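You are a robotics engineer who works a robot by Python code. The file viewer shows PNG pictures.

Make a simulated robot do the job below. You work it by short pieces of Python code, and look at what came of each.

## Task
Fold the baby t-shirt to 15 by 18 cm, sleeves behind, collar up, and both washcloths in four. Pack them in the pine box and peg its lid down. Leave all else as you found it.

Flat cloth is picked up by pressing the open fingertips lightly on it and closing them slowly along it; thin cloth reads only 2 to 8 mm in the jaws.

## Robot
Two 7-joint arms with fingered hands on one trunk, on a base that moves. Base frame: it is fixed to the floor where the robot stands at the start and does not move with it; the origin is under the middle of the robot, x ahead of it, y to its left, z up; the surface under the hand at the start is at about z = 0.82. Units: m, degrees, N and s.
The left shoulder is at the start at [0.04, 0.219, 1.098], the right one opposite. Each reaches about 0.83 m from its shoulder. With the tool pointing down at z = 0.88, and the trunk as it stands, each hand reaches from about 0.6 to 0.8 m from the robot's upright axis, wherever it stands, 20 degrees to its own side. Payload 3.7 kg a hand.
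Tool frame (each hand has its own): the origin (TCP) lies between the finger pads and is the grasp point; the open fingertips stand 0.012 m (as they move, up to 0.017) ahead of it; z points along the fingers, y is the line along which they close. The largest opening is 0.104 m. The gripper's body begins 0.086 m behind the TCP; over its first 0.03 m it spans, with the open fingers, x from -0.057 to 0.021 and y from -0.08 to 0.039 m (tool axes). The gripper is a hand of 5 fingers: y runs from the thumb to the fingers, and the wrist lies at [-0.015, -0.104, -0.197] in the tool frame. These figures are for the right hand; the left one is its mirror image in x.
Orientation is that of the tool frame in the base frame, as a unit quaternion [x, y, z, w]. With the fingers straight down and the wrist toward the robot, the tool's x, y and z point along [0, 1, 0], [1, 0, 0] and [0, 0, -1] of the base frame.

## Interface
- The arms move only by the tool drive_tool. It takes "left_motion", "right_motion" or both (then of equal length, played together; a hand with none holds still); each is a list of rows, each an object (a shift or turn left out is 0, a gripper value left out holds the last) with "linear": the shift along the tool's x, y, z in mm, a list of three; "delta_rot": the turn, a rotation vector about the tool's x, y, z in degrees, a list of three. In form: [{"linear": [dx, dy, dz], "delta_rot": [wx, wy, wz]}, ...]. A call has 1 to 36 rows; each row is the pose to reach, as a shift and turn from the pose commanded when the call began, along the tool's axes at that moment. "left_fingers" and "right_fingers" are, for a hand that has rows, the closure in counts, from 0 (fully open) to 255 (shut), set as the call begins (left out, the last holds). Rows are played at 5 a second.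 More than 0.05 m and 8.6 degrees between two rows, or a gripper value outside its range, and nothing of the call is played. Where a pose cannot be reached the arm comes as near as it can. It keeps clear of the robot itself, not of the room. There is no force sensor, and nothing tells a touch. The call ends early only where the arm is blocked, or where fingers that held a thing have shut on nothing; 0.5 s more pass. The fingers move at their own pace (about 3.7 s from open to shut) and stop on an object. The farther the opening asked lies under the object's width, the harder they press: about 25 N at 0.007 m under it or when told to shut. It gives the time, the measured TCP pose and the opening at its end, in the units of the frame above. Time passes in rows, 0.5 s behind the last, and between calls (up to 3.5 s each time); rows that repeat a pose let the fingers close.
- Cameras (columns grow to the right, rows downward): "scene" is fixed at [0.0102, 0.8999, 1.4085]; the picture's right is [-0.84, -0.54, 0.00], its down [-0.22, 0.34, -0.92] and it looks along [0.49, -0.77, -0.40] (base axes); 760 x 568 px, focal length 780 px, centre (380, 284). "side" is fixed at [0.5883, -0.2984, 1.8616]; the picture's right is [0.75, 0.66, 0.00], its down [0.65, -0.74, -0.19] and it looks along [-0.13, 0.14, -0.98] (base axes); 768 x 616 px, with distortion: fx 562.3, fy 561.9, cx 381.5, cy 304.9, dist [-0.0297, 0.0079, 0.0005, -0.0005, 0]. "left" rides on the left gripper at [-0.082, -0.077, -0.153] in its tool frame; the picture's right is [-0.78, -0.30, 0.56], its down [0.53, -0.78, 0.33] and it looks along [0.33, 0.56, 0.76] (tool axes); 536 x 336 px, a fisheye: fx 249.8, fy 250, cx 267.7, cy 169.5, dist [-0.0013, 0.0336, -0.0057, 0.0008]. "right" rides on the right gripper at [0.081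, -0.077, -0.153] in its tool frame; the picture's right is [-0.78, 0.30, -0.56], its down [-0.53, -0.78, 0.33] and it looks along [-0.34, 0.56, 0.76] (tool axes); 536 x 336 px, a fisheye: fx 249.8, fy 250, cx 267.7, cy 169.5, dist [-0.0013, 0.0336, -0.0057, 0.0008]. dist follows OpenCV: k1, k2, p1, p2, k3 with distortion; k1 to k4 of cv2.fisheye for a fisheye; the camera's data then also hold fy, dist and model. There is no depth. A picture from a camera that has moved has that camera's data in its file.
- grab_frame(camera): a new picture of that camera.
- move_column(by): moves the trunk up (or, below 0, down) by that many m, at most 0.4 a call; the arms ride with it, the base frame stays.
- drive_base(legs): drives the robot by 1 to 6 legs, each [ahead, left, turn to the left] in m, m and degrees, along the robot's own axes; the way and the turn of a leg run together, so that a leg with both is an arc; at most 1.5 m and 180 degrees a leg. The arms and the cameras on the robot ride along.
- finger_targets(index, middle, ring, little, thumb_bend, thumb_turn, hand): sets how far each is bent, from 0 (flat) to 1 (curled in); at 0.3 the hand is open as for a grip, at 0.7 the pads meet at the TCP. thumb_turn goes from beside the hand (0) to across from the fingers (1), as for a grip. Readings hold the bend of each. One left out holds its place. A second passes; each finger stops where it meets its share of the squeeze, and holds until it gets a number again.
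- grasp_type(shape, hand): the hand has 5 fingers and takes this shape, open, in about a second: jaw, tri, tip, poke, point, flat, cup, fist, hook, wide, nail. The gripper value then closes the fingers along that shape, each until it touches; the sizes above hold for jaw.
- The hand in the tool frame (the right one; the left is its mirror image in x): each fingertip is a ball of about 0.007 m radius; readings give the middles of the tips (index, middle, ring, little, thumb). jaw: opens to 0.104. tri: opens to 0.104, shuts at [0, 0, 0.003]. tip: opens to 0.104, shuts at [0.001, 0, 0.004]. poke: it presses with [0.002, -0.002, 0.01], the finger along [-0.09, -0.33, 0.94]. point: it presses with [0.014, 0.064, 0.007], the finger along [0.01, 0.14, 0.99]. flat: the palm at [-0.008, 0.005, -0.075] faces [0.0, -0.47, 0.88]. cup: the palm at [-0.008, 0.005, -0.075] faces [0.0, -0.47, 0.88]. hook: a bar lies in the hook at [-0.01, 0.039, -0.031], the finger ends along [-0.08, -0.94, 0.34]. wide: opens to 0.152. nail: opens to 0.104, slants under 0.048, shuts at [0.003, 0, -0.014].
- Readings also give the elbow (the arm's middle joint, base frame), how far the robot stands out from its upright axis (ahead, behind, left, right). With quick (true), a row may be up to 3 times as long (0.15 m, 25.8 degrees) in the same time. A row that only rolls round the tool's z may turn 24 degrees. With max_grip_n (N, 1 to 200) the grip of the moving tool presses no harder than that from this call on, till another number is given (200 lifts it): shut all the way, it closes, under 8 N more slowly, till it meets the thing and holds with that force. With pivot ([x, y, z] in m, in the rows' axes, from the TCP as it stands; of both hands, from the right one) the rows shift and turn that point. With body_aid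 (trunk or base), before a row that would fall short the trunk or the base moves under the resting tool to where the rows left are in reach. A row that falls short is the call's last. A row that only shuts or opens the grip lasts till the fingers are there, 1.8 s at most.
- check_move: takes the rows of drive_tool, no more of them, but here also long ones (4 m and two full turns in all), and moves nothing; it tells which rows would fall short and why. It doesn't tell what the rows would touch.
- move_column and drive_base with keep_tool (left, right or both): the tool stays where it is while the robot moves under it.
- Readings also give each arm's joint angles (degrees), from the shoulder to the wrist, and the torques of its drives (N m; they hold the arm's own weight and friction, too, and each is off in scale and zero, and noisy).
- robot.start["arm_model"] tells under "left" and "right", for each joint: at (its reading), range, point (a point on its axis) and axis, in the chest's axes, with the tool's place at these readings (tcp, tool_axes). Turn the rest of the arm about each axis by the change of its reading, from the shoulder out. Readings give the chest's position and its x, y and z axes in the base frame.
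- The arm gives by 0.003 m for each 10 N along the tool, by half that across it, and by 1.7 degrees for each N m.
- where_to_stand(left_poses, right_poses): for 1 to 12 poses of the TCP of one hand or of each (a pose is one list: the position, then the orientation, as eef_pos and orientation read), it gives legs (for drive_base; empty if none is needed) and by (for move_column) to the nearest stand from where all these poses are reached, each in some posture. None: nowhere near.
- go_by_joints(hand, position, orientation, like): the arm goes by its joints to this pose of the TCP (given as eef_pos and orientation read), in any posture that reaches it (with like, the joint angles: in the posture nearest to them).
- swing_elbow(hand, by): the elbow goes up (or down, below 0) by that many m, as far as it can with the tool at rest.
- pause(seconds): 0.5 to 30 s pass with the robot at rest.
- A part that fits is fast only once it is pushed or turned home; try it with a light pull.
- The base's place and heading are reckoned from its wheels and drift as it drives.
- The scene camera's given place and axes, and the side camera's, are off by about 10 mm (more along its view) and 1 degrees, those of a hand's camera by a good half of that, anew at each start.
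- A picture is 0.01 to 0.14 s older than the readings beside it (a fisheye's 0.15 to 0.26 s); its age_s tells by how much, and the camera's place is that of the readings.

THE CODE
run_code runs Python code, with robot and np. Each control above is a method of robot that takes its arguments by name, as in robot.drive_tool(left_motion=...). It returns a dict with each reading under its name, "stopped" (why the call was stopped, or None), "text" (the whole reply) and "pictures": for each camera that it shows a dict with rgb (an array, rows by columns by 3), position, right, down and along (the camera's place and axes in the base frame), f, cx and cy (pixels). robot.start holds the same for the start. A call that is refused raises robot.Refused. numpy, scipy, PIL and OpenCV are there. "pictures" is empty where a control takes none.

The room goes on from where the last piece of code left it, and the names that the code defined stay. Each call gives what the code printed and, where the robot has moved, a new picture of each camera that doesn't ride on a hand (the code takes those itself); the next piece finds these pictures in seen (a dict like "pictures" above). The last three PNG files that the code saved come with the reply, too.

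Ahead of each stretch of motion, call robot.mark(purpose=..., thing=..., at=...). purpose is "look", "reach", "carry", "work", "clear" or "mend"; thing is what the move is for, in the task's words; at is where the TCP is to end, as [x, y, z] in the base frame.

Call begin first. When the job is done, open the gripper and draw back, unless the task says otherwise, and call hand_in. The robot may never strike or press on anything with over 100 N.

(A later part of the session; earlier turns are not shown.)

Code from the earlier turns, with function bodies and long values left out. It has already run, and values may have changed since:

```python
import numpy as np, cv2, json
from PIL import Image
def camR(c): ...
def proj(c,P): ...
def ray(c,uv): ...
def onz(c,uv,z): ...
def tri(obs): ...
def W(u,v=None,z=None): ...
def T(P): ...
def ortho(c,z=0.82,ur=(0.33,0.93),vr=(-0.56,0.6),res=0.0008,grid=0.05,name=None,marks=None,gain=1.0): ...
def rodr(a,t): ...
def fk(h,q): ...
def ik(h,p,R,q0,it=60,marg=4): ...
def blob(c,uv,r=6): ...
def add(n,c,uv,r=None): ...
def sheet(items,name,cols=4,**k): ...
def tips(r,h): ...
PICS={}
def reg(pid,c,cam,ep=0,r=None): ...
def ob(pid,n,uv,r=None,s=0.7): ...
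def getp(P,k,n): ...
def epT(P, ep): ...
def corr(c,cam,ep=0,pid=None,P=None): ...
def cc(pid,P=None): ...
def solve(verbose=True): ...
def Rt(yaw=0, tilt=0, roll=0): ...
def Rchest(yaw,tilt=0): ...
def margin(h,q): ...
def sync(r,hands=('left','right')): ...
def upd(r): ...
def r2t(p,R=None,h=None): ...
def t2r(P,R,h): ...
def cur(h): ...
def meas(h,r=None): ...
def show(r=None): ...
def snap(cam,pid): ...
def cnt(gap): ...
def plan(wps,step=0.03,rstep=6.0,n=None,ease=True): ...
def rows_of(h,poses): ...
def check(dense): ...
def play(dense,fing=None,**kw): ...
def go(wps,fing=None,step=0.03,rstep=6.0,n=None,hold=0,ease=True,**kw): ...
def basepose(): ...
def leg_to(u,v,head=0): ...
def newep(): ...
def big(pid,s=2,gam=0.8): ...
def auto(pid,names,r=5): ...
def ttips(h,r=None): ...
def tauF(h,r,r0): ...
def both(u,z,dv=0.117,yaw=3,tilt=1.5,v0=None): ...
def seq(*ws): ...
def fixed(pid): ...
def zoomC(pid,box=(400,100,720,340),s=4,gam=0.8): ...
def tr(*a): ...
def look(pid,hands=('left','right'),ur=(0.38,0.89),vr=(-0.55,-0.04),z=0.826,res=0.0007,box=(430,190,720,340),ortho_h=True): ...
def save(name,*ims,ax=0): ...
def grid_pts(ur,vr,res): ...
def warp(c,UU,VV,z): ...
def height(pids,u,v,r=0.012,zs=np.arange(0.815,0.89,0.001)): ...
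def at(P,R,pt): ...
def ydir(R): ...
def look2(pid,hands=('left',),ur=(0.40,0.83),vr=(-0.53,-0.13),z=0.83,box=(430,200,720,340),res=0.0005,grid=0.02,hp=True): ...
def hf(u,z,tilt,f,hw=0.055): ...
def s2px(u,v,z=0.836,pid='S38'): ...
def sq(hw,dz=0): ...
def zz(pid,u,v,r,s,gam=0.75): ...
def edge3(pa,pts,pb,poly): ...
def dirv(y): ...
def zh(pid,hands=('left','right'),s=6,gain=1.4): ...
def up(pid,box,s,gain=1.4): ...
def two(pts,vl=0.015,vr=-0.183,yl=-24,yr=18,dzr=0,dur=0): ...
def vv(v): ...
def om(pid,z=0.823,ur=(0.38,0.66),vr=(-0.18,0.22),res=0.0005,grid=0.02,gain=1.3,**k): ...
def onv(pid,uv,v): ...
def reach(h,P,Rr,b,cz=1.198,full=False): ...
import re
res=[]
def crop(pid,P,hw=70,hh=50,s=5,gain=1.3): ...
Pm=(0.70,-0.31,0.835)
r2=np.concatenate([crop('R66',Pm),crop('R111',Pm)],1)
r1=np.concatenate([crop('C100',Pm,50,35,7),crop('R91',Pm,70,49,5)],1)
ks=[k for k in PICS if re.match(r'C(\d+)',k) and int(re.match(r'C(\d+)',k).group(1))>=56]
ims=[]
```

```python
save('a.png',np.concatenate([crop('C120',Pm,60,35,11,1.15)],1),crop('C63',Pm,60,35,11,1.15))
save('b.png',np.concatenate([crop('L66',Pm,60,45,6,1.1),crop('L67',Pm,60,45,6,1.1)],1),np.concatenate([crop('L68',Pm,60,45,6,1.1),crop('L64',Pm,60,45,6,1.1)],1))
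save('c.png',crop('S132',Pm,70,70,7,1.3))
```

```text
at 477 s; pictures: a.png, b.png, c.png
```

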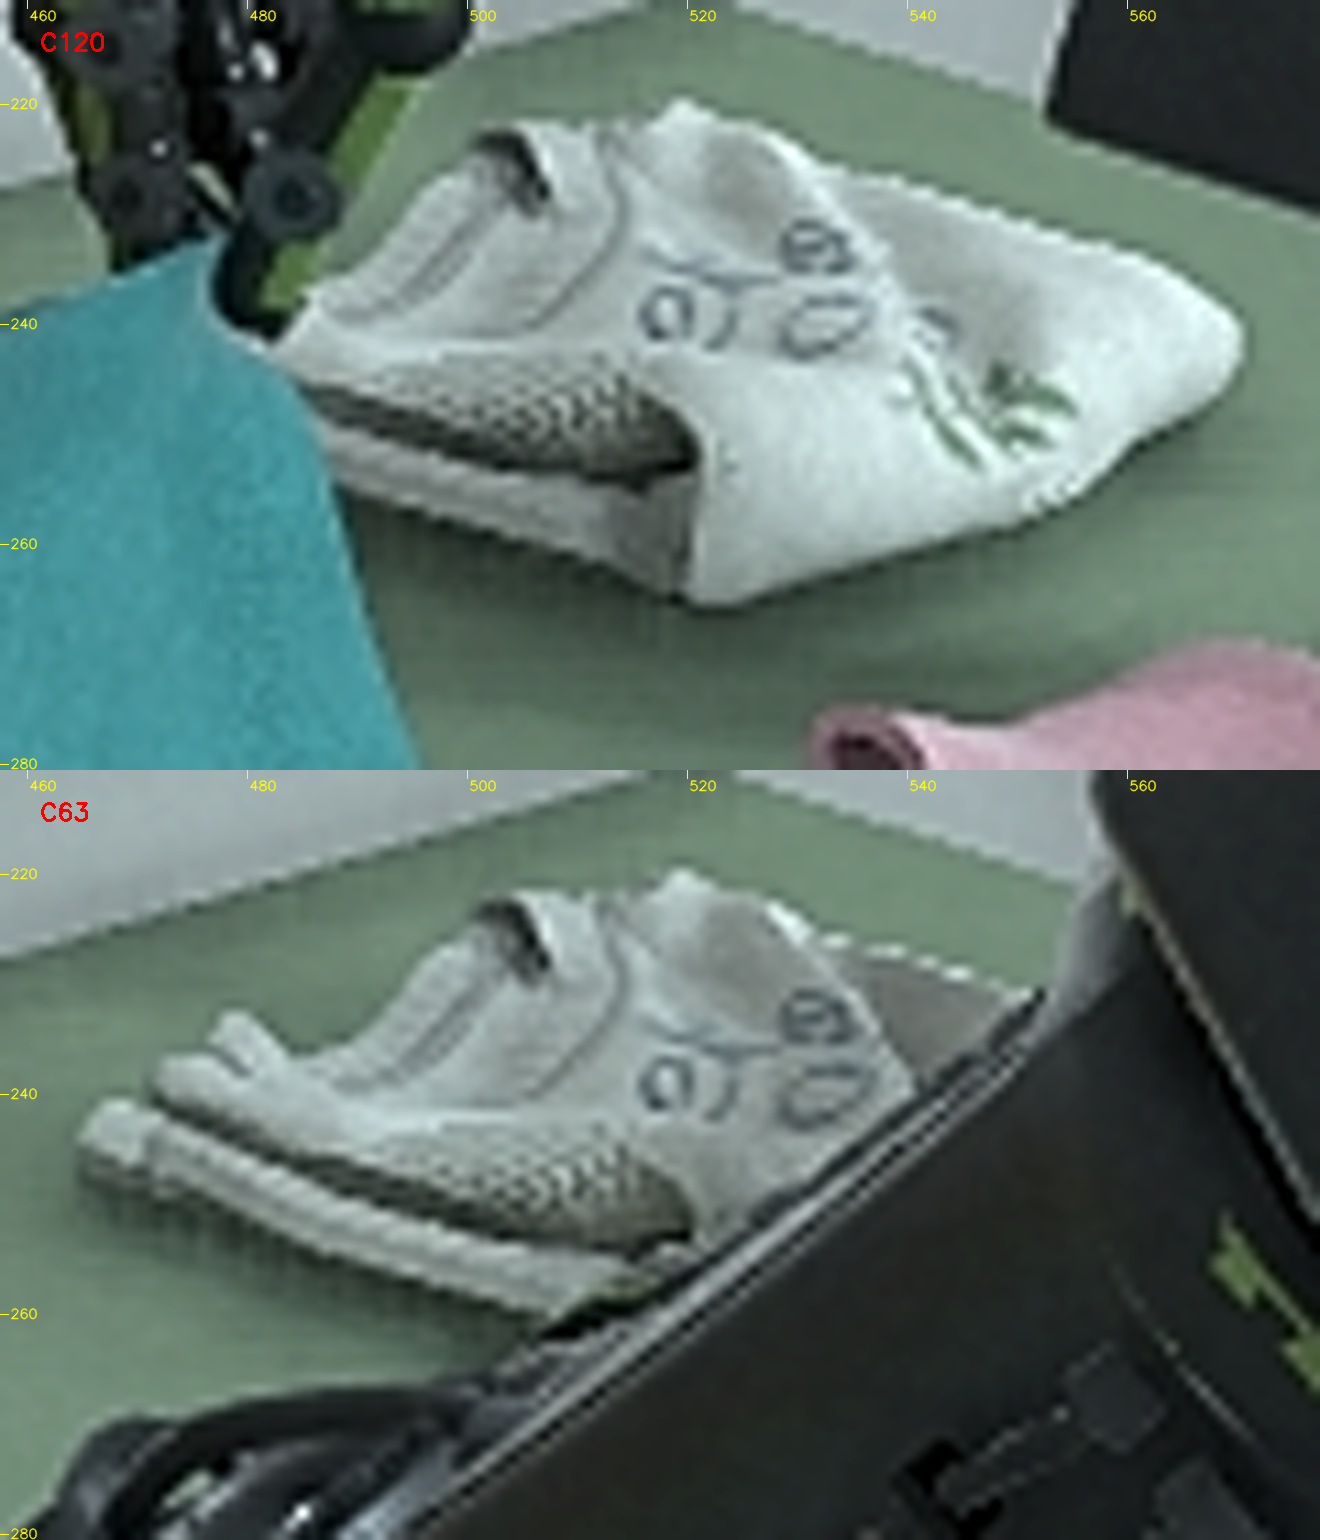

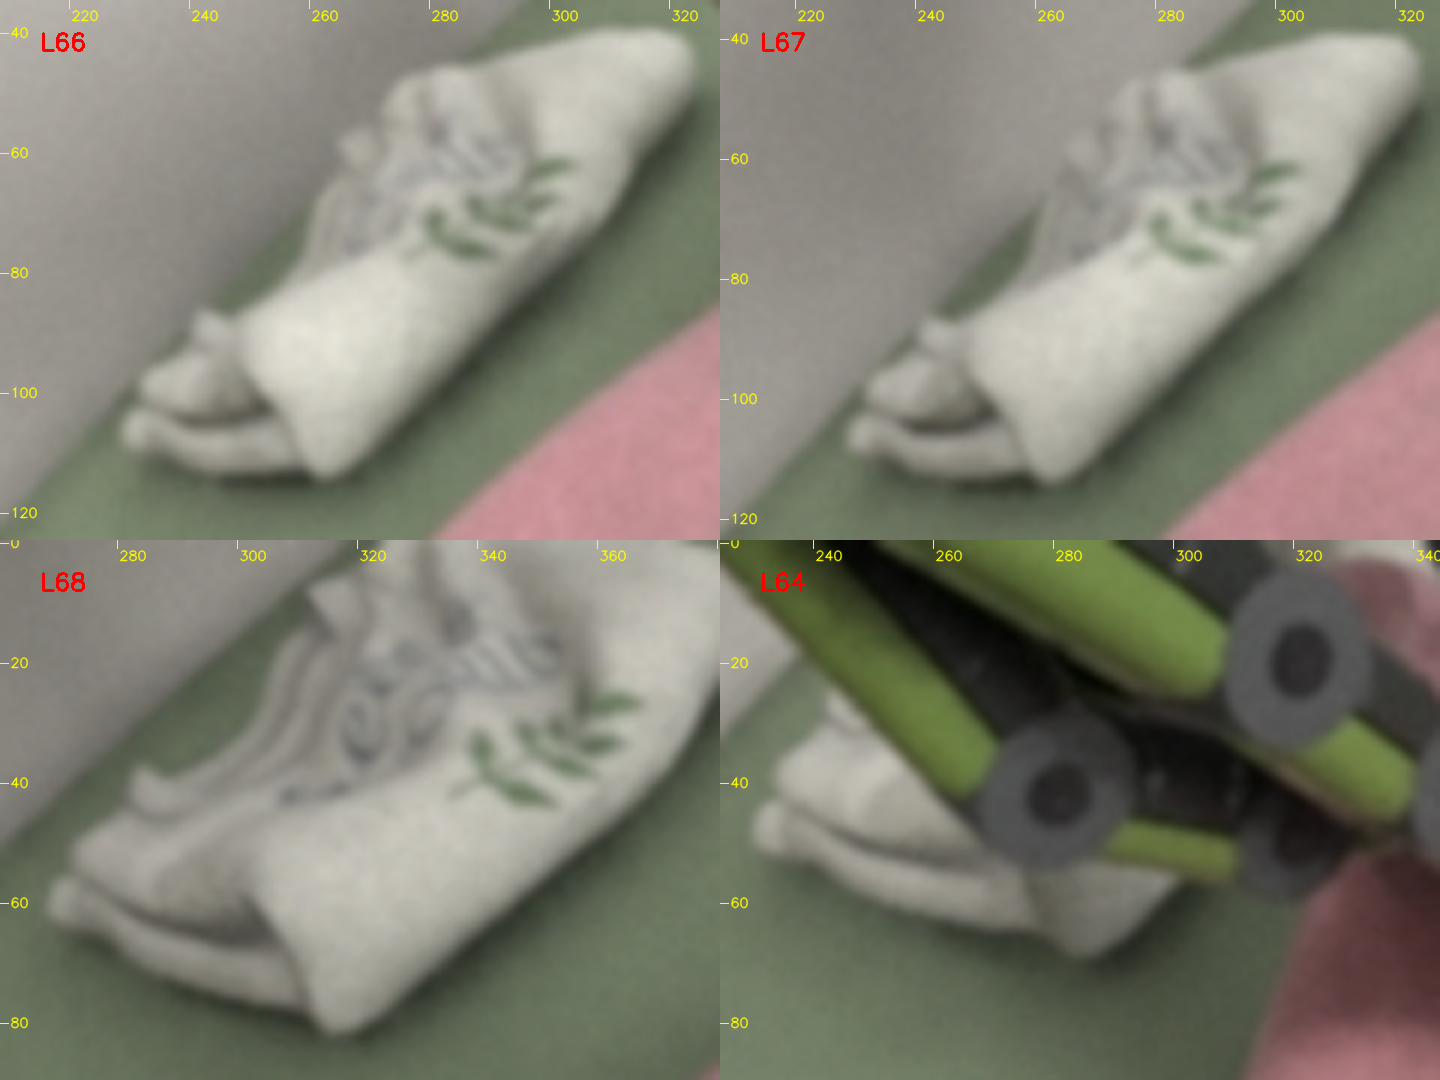

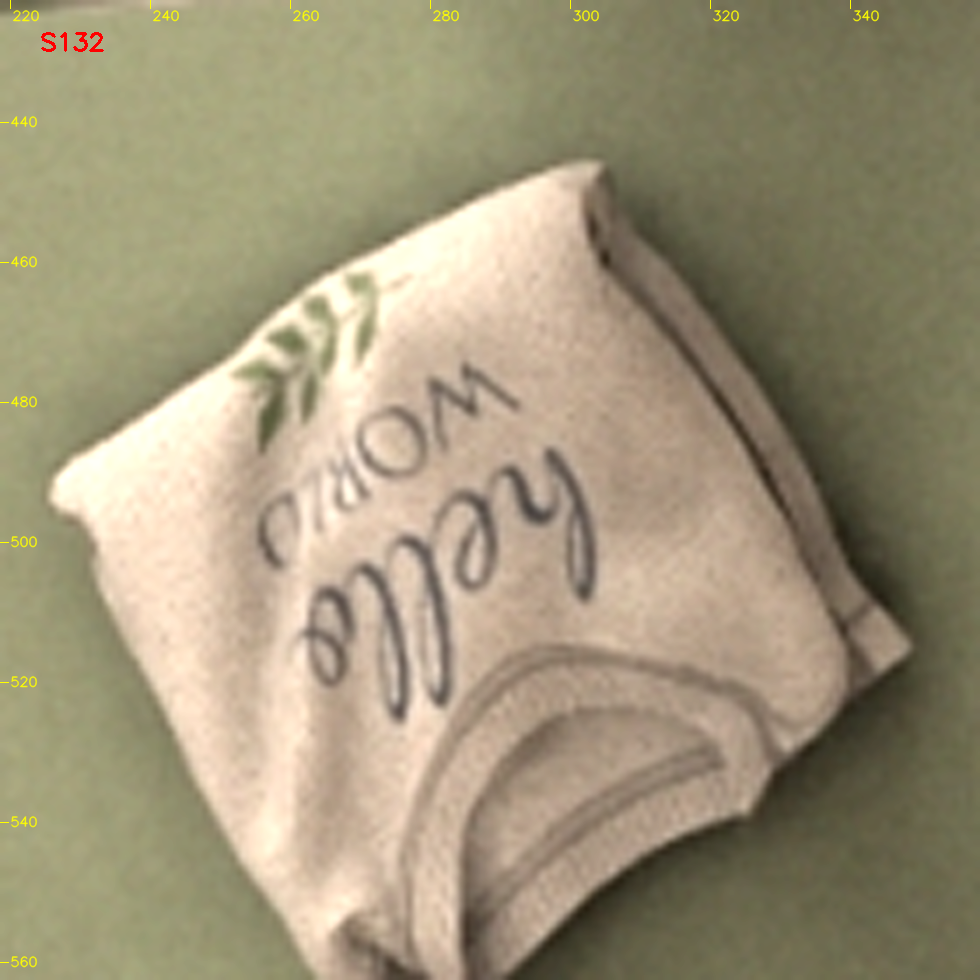

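```python
print('stem');tr(('S132',(277,462.5)),('L66',(276,77.5)),('L68',(335.5,42.5)))
print('rightleaf');tr(('S132',(252,476)),('L66',(304,62)),('L68',(367,27)),('C120',(555.5,247.5)))
print('o');tr(('S132',(264.5,513)),('C120',(531.5,233)))
print('e');tr(('S132',(286,500)),('C120',(518,239)),('L68',(320,31)))
print('O');tr(('S132',(275.5,485.5)),('C120',(532,240)))
print('corner NL');tr(('S132',(304,446.5)),('C120',(521,265)),('L66',(262,114)))
print('corner NR');tr(('S132',(226,493)),('C120',(570,241)),('L66',(324,44)))
print('hem L');tr(('S132',(348.5,515)),('C63',(465,245)),('L66',(229,107)))
print('collar L');tr(('S132',(325.5,538.5)),('C63',(478,233)),('L68',(284,38)))
print('loop top L');tr(('S132',(304,459)),('C120',(519,247)),('L68',(302,55)))
```

```text
stem
[ 0.6428 -0.3029  0.8487] [[0.2, 0.1], [-0.2, -0.3], [0.4, 0.2]]
rightleaf
[ 0.6422 -0.3544  0.8364] [[0.3, -0.1], [-0.5, -1.2], [0.2, -0.5], [-0.2, 1.1]]
o
[ 0.7086 -0.3587  0.8505] [[0.8, 0.3], [0.7, -0.1]]
e
[ 0.7076 -0.3178  0.8453] [[0.7, 0.5], [1.1, 0.6], [-0.9, -0.5]]
O
[ 0.6762 -0.3216  0.8527] [[0.3, 0.1], [0.3, -0.0]]
corner NL
[ 0.6409 -0.2515  0.8263] [[0.6, -0.2], [0.0, 0.3], [0.2, -1.0]]
corner NR
[ 0.647  -0.4074  0.8349] [[0.9, 0.2], [0.1, 1.9], [-0.7, -2.7]]
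hem L
[ 0.7822 -0.238   0.8303] [[-0.2, 0.5], [0.4, -0.0], [-0.4, 0.5]]
collar L
[ 0.7961 -0.2889  0.8397] [[0.1, 0.1], [0.3, 0.7], [-0.6, -0.7]]
loop top L
[ 0.6586 -0.2598  0.8581] [[-1.6, 0.1], [-0.7, -0.4], [-0.5, 1.4]]
at 477 s; pictures: none, as the robot has not moved
```

```python
th26=np.array([0,-0.0205,0.003])
Rg=Rt(2,8)
Pg=at((0.618,-0.322,0.8285),Rg,th26)[0]; print(Pg)
d=plan({'right':[((0.665,-0.16,0.975),Rt(11,5)),((Pg[0],-0.31,0.915),Rg),((Pg[0],Pg[1],0.875),Rg)]},0.035,6)
print(len(d['right']),check(d))
robot.mark(purpose='reach',thing='baby t-shirt',at=W(*Pg).tolist())
r=play(d,{'right':cnt(0.026)}); show(r); print(ttips('right')); r_free=r
look2('133',['right'],box=None,ur=(0.58,0.84),vr=(-0.45,-0.19),z=0.84,res=0.0004)
save('a.png',Image.open('a133.png').convert('RGB').__array__())
```

```text
[ 0.6379 -0.3213  0.8343]
15 every row is in reach
right fingertips at the last pose, as now bent (base frame): [[0.533, -0.516, 0.873], [0.528, -0.532, 0.873], [0.524, -0.548, 0.877], [0.519, -0.563, 0.889], [0.469, -0.503, 0.865]]
t 481.3 stopped None chest [0.2142, 0.0354, 1.1984] base [0.2138, 0.0344, -6.9]
left at [0.5457 0.4752 1.0212] cmd [0.5467 0.477  1.0204] gap 0.0308 q [118.0, 86.0, -118.0, 128.0, 75.0, -47.0, 23.0] tau [6.19, -6.51, 7.26, -0.63, -0.32, 0.78, 0.17]
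right at [ 0.6382 -0.3221  0.8747] cmd [ 0.6379 -0.3213  0.875 ] gap 0.0262 q [110.0, 113.0, -132.0, 114.0, 49.0, -31.0, 33.0] tau [2.13, -5.29, 5.09, 0.6, -0.01, 0.53, -0.02]
[[ 0.6587 -0.3154  0.8741]
 [ 0.6589 -0.3323  0.874 ]
 [ 0.6595 -0.3492  0.8776]
 [ 0.661  -0.3645  0.8902]
 [ 0.6175 -0.3229  0.8687]]
Traceback (most recent call last):
  File "code207", line 9, in <module>
    save('a.png',Image.open('a133.png').convert('RGB').__array__())
                 ^^^^^^^^^^^^^^^^^^^^^^^^^^^^^^^^^^^^^^^^^^^^^^^
AttributeError: 'Image' object has no attribute '__array__'
at 481 s; pictures: scene, side, a133.png, h133.png
```

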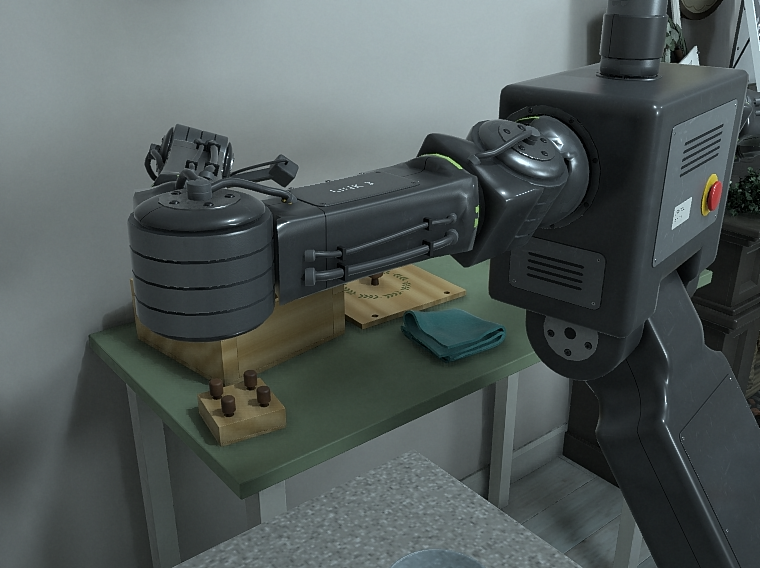

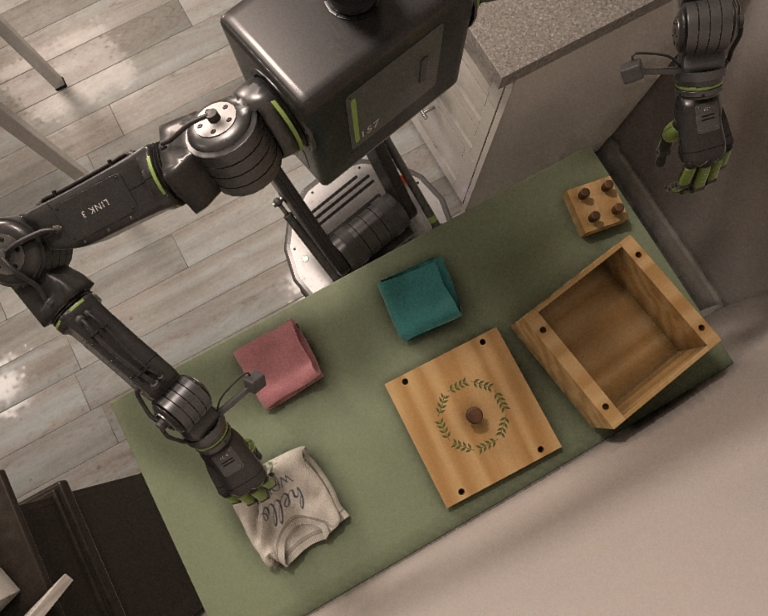

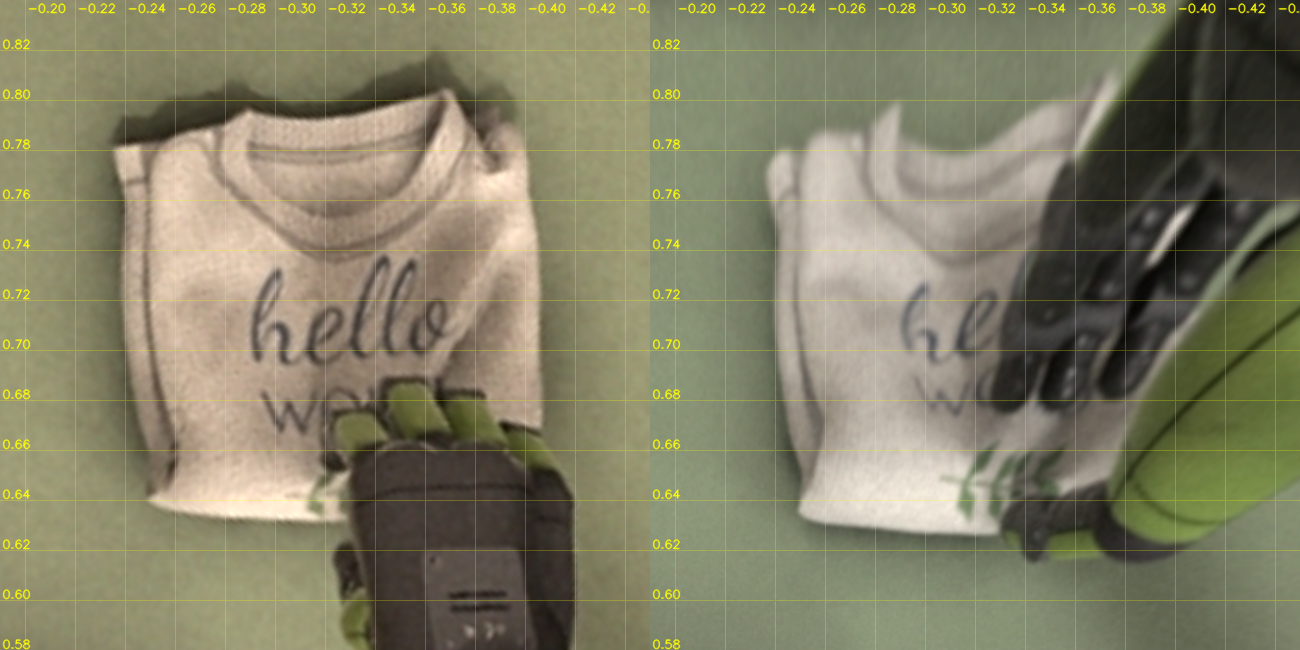

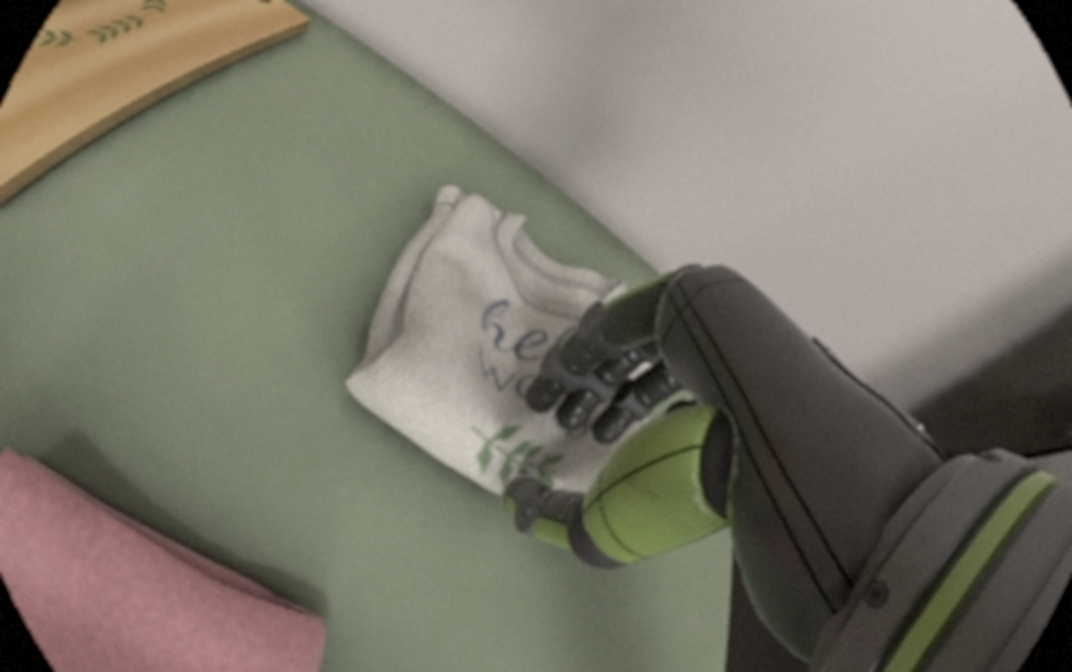

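```python
print(T(np.array(r['right_elbow'])))
r=go({'right':[((Pg[0],Pg[1],0.836),Rg)]},step=0.012,hold=1); show(r); print(ttips('right')); print(tauF('right',r,r_free))
snap('right','R134'); snap('side','S134'); save('h.png',up('R134',(150,80,390,300),5,1.2))
```

```text
[ 0.2454 -0.4115  1.148 ]
t 482.8 stopped None chest [0.2144, 0.0357, 1.199] base [0.2138, 0.0343, -6.9]
left at [0.5456 0.4754 1.0211] cmd [0.5467 0.477  1.0204] gap 0.0308 q [118.0, 86.0, -118.0, 128.0, 75.0, -46.0, 23.0] tau [6.36, -6.22, 7.53, -0.24, -0.31, 0.72, 0.13]
right at [ 0.638  -0.3212  0.8366] cmd [ 0.6379 -0.3213  0.836 ] gap 0.0265 q [106.0, 107.0, -138.0, 110.0, 33.0, -22.0, 51.0] tau [1.53, -3.94, 4.45, 0.77, -0.02, 0.29, -0.04]
[[ 0.6585 -0.3145  0.836 ]
 [ 0.6587 -0.3314  0.8359]
 [ 0.6593 -0.3483  0.8395]
 [ 0.6608 -0.3636  0.8521]
 [ 0.6173 -0.3221  0.8306]]
[ 5.5671 -0.3119 -3.7256]
at 483 s; pictures: scene, side, h.png
```

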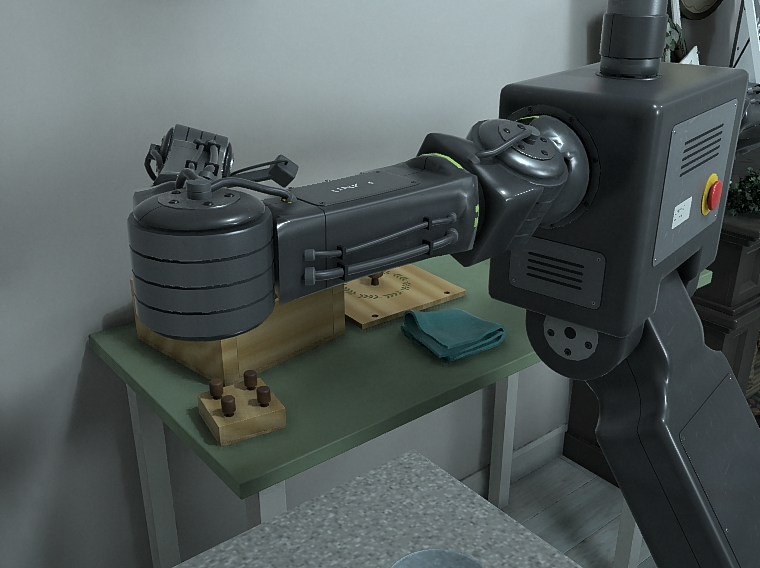

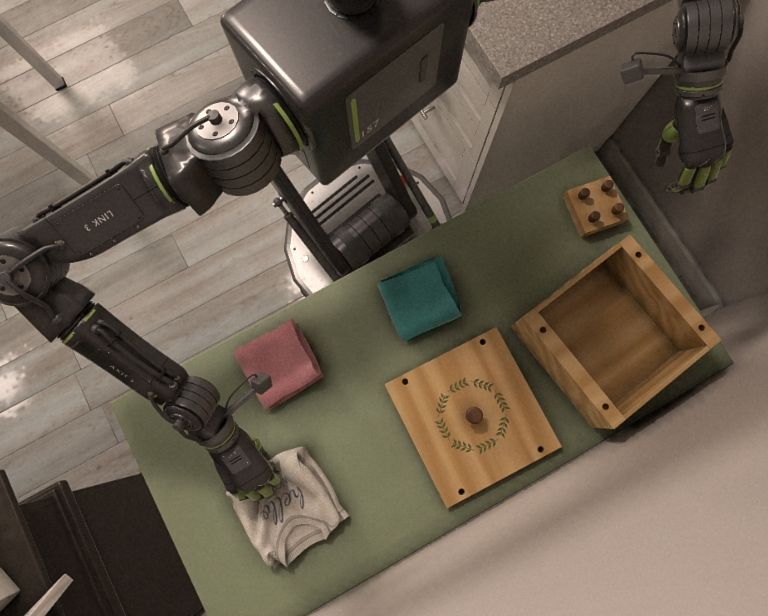

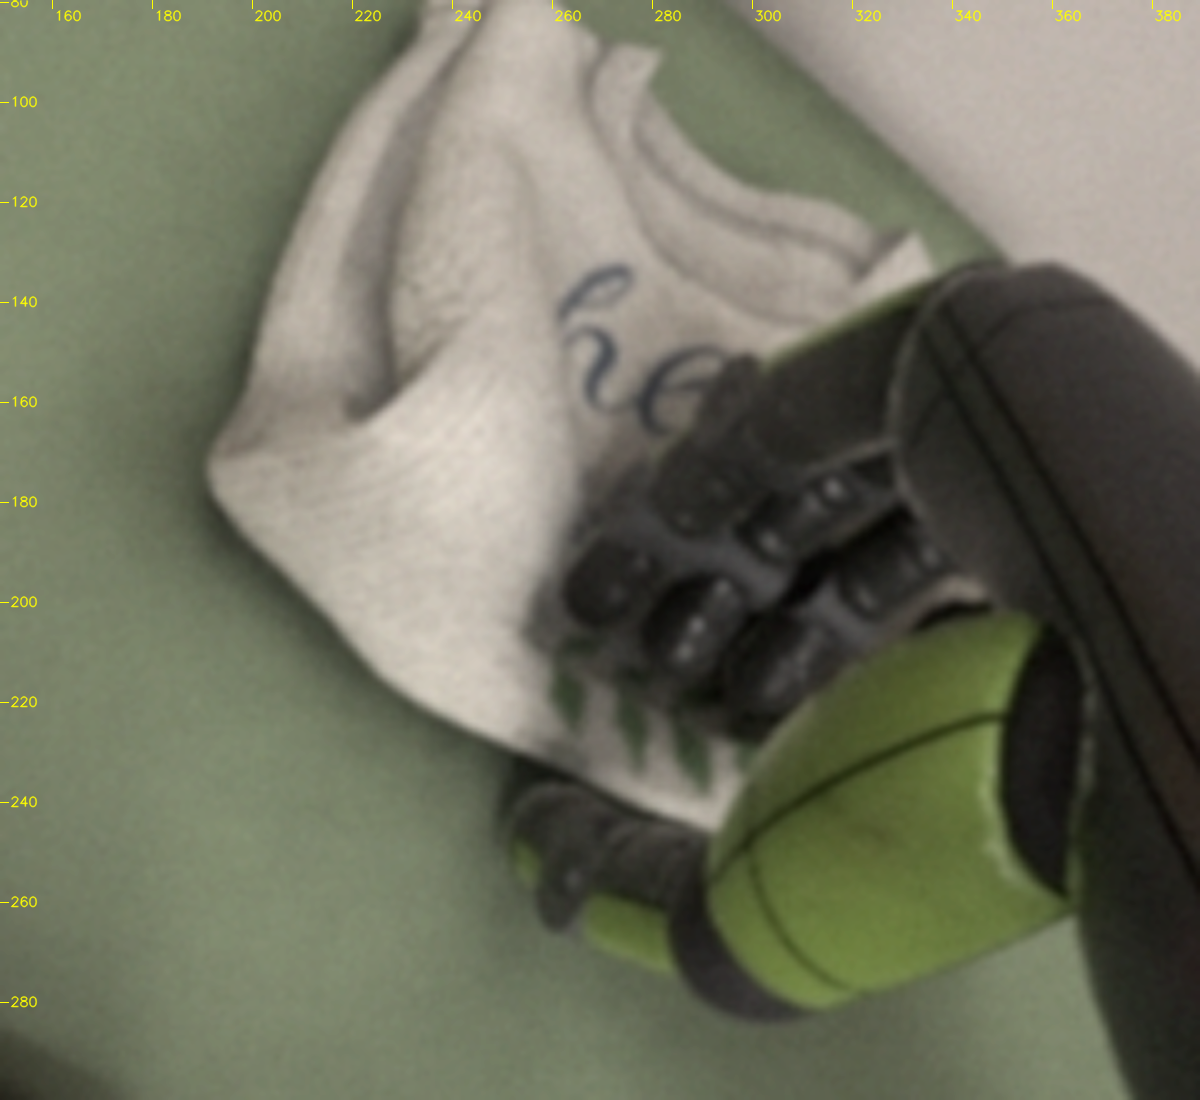

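```python
Pf=np.array([0.6585,-0.3215,0.8355])
rows=[]
for g,t in [(0.022,13),(0.0165,15),(0.011,17),(0.006,19),(0.003,20),(0.003,20),(0.003,20)]:
    rows.append(at(Pf,Rt(2,t),(0,0.0075+g/2,0.004)))
    print(rows[-1][0], rows[-1][0]+T(rows[-1][1]@np.array([0,-0.008-g/2,0.003])))
robot.mark(purpose='reach',thing='baby t-shirt',at=W(*rows[-1][0]).tolist())
r=play({'right':rows},{'right':255}); show(r); print(ttips('right'))
snap('right','R135'); snap('side','S135'); save('h.png',up('R135',(150,80,390,300),5,1.2))
```

```text
[ 0.6396 -0.3222  0.8352] [ 0.6218 -0.3228  0.828 ]
[ 0.6423 -0.3221  0.8353] [ 0.6274 -0.3226  0.8282]
[ 0.6449 -0.322   0.8355] [ 0.6329 -0.3224  0.8287]
[ 0.6473 -0.3219  0.8359] [ 0.6379 -0.3222  0.8294]
[ 0.6487 -0.3218  0.8362] [ 0.6408 -0.3221  0.8301]
[ 0.6487 -0.3218  0.8362] [ 0.6408 -0.3221  0.8301]
[ 0.6487 -0.3218  0.8362] [ 0.6408 -0.3221  0.8301]
t 484.9 stopped None chest [0.214, 0.0356, 1.1984] base [0.2138, 0.0344, -6.9]
left at [0.5455 0.4754 1.0213] cmd [0.5467 0.477  1.0204] gap 0.0308 q [118.0, 86.0, -118.0, 128.0, 75.0, -47.0, 23.0] tau [6.32, -6.16, 7.32, -0.24, -0.3, 0.76, 0.16]
right at [ 0.6489 -0.3221  0.8366] cmd [ 0.6487 -0.3218  0.8362] gap 0.0 q [109.0, 110.0, -147.0, 110.0, -19.0, -17.0, 98.0] tau [2.06, -4.14, 3.92, 0.34, 0.03, -0.26, -0.08]
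[[ 0.6553 -0.3164  0.8339]
 [ 0.6541 -0.3335  0.834 ]
 [ 0.6513 -0.3511  0.8352]
 [ 0.6481 -0.3647  0.8493]
 [ 0.6415 -0.3229  0.8292]]
at 485 s; pictures: scene, side, h.png
```

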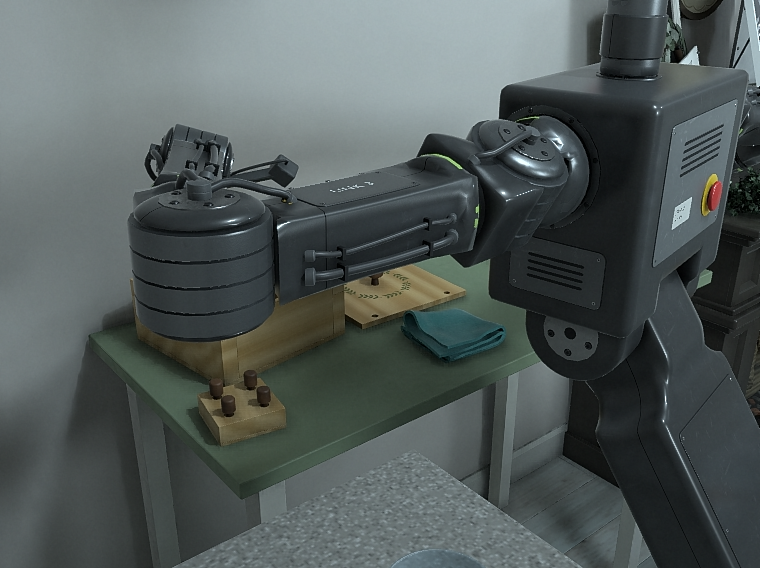

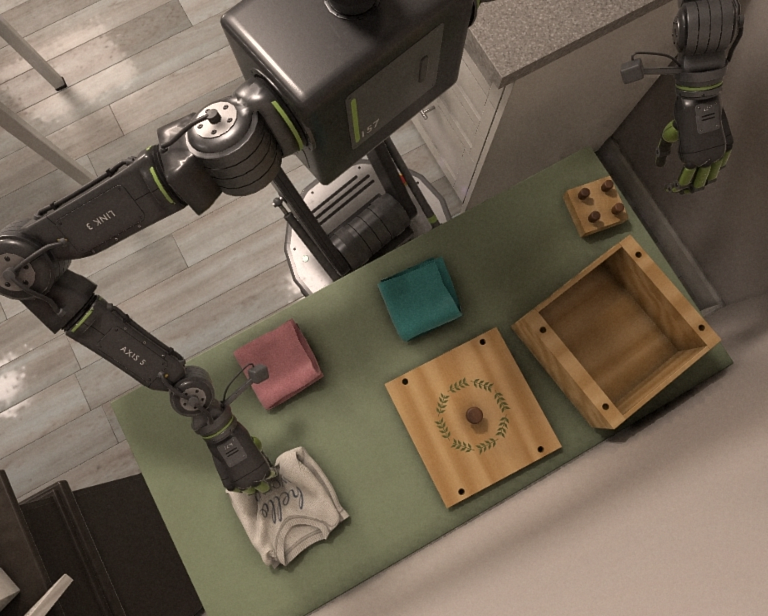

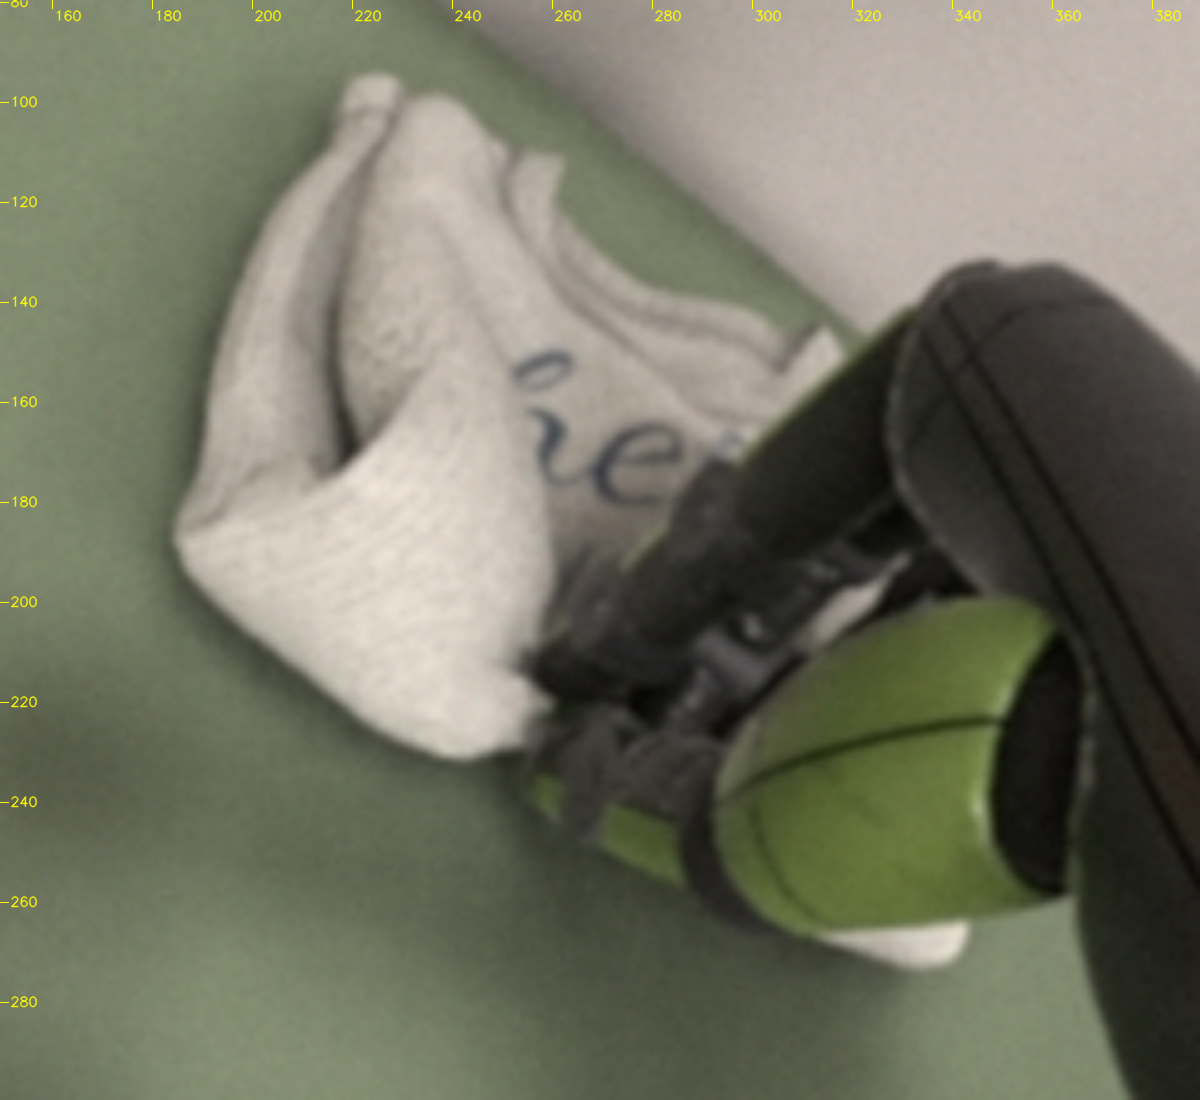

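```python
print([ (j['range']) for j in robot.start['arm_model']['right']['joints']] if 'joints' in robot.start['arm_model']['right'] else robot.start['arm_model']['right'].keys())
d=plan({'right':[((0.655,-0.321,0.865),Rt(2,15)),((0.665,-0.32,0.92),Rt(2,8))]},0.012,4)
print(len(d['right']),check(d))
robot.mark(purpose='carry',thing='baby t-shirt',at=W(0.665,-0.32,0.92).tolist())
r=play(d); show(r)
snap('right','R136'); snap('side','S136'); snap('left','L136'); save('h.png',up('R136',(110,60,390,336),4,1.2)); save('s.png',up('S136',(200,400,380,590),5,1.3))
```

```text
dict_keys(['at', 'range', 'point', 'axis', 'slides', 'tcp', 'tool_axes'])
10 every row is in reach
right fingertips at the last pose, as now bent (base frame): [[0.534, -0.514, 0.913], [0.526, -0.532, 0.914], [0.518, -0.546, 0.917], [0.513, -0.561, 0.93], [0.519, -0.517, 0.913]]
t 487.9 stopped None chest [0.2143, 0.0353, 1.1986] base [0.2138, 0.0344, -6.9]
left at [0.5459 0.4752 1.0211] cmd [0.5467 0.477  1.0204] gap 0.0308 q [118.0, 86.0, -118.0, 128.0, 75.0, -46.0, 23.0] tau [6.31, -6.04, 7.6, -0.6, -0.3, 0.75, 0.13]
right at [ 0.665  -0.3201  0.92  ] cmd [ 0.665 -0.32   0.92 ] gap 0.0 q [54.0, 106.0, -83.0, 114.0, 48.0, -22.0, 52.0] tau [3.98, 7.0, 4.64, -1.15, -0.08, 0.47, 0.01]
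at 488 s; pictures: scene, side, h.png, s.png
```

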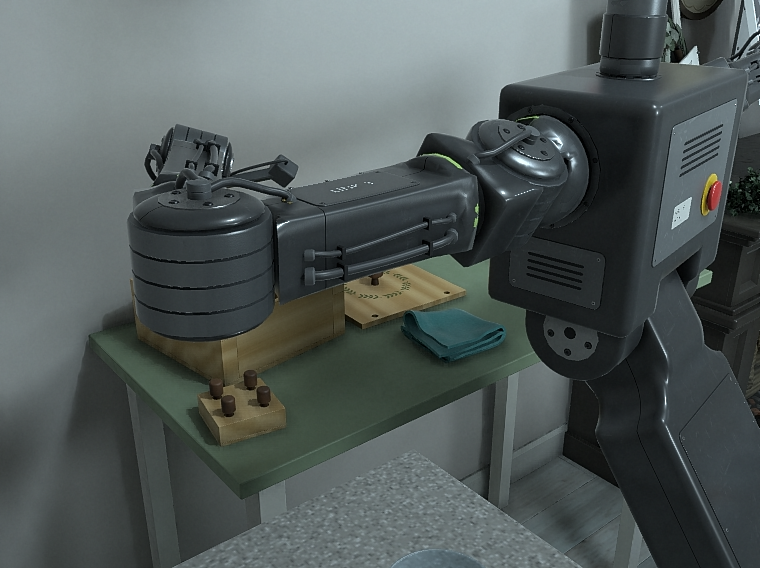

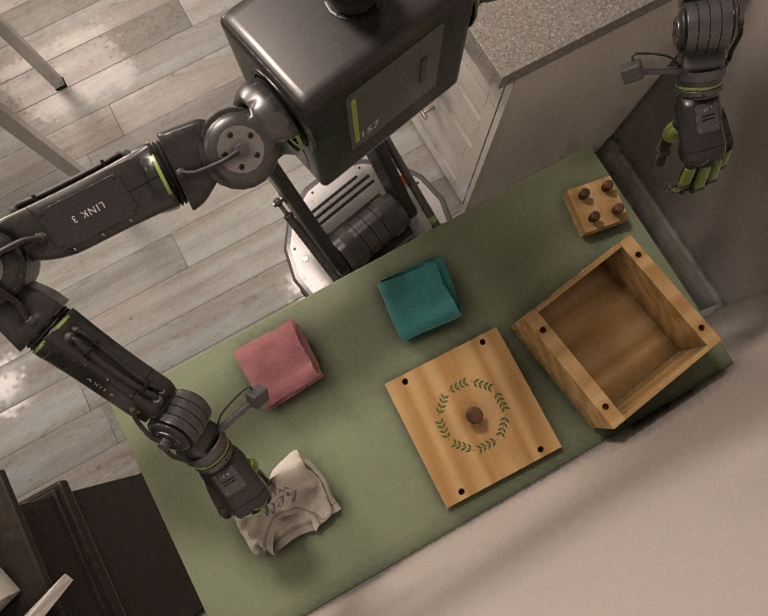

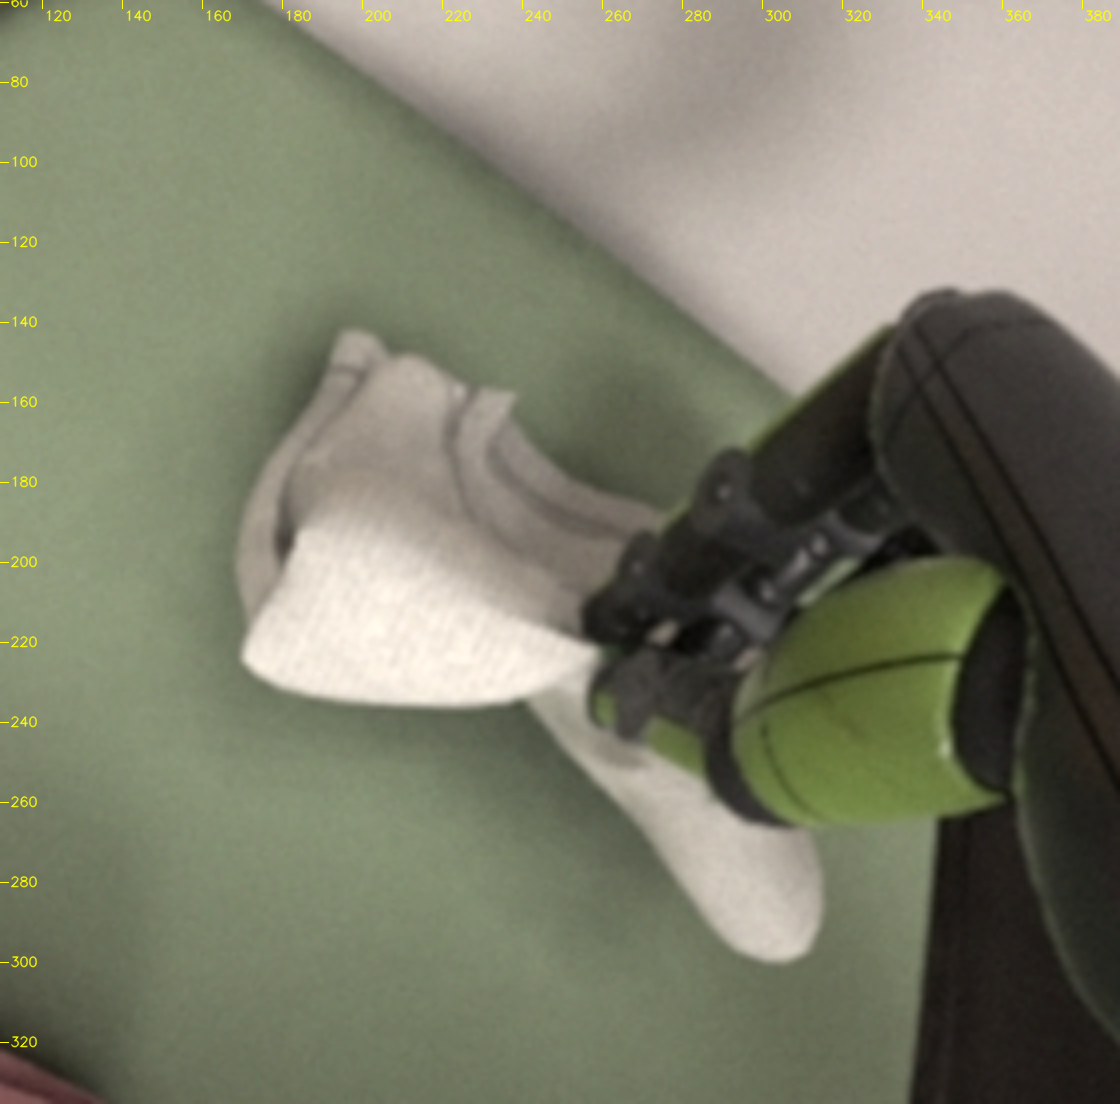

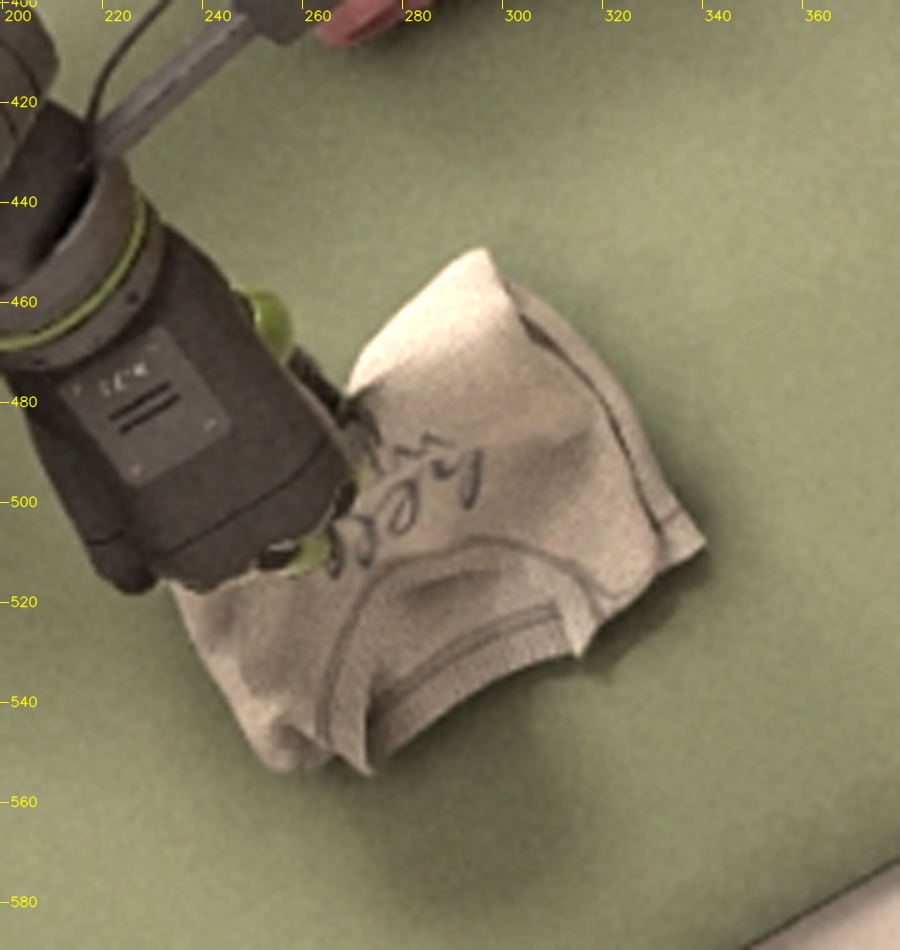

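```python
print(robot.start['arm_model']['right']['range'])
d=plan({'right':[((0.685,-0.318,0.97),Rt(2,4)),((0.69,-0.315,1.025),Rt(2,0))]},0.012,4)
print(len(d['right']),check(d))
r=play(d); show(r); print(T(np.array(r['right_elbow'])))
snap('right','R137'); snap('side','S137'); snap('left','L137'); save('h.png',up('R137',(110,60,390,336),4,1.2)); save('s.png',up('S137',(170,420,350,610),5,1.3)); save('l.png',big('L137'))
```

```text
[[-66.0, 170.0], [-23.0, 147.0], [-147.0, 147.0], [2.0, 144.0], [-164.0, 164.0], [-115.0, 115.0], [-172.0, 172.0]]
12 every row is in reach
right fingertips at the last pose, as now bent (base frame): [[0.558, -0.518, 1.018], [0.55, -0.535, 1.019], [0.543, -0.55, 1.022], [0.54, -0.564, 1.035], [0.543, -0.521, 1.02]]
t 491.1 stopped None chest [0.2145, 0.0353, 1.1986] base [0.2138, 0.0344, -6.9]
left at [0.5461 0.4752 1.0211] cmd [0.5467 0.477  1.0204] gap 0.0308 q [118.0, 86.0, -118.0, 128.0, 75.0, -46.0, 23.0] tau [6.14, -6.16, 7.42, -0.28, -0.32, 0.78, 0.16]
right at [ 0.6898 -0.3156  1.0255] cmd [ 0.69  -0.315  1.025] gap 0.0 q [54.0, 103.0, -56.0, 109.0, 82.0, -51.0, 23.0] tau [4.85, 8.05, 5.65, -1.47, 0.0, 0.63, -0.06]
[ 0.3095 -0.4132  1.2399]
at 491 s; pictures: scene, side, h.png, s.png, l.png
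```

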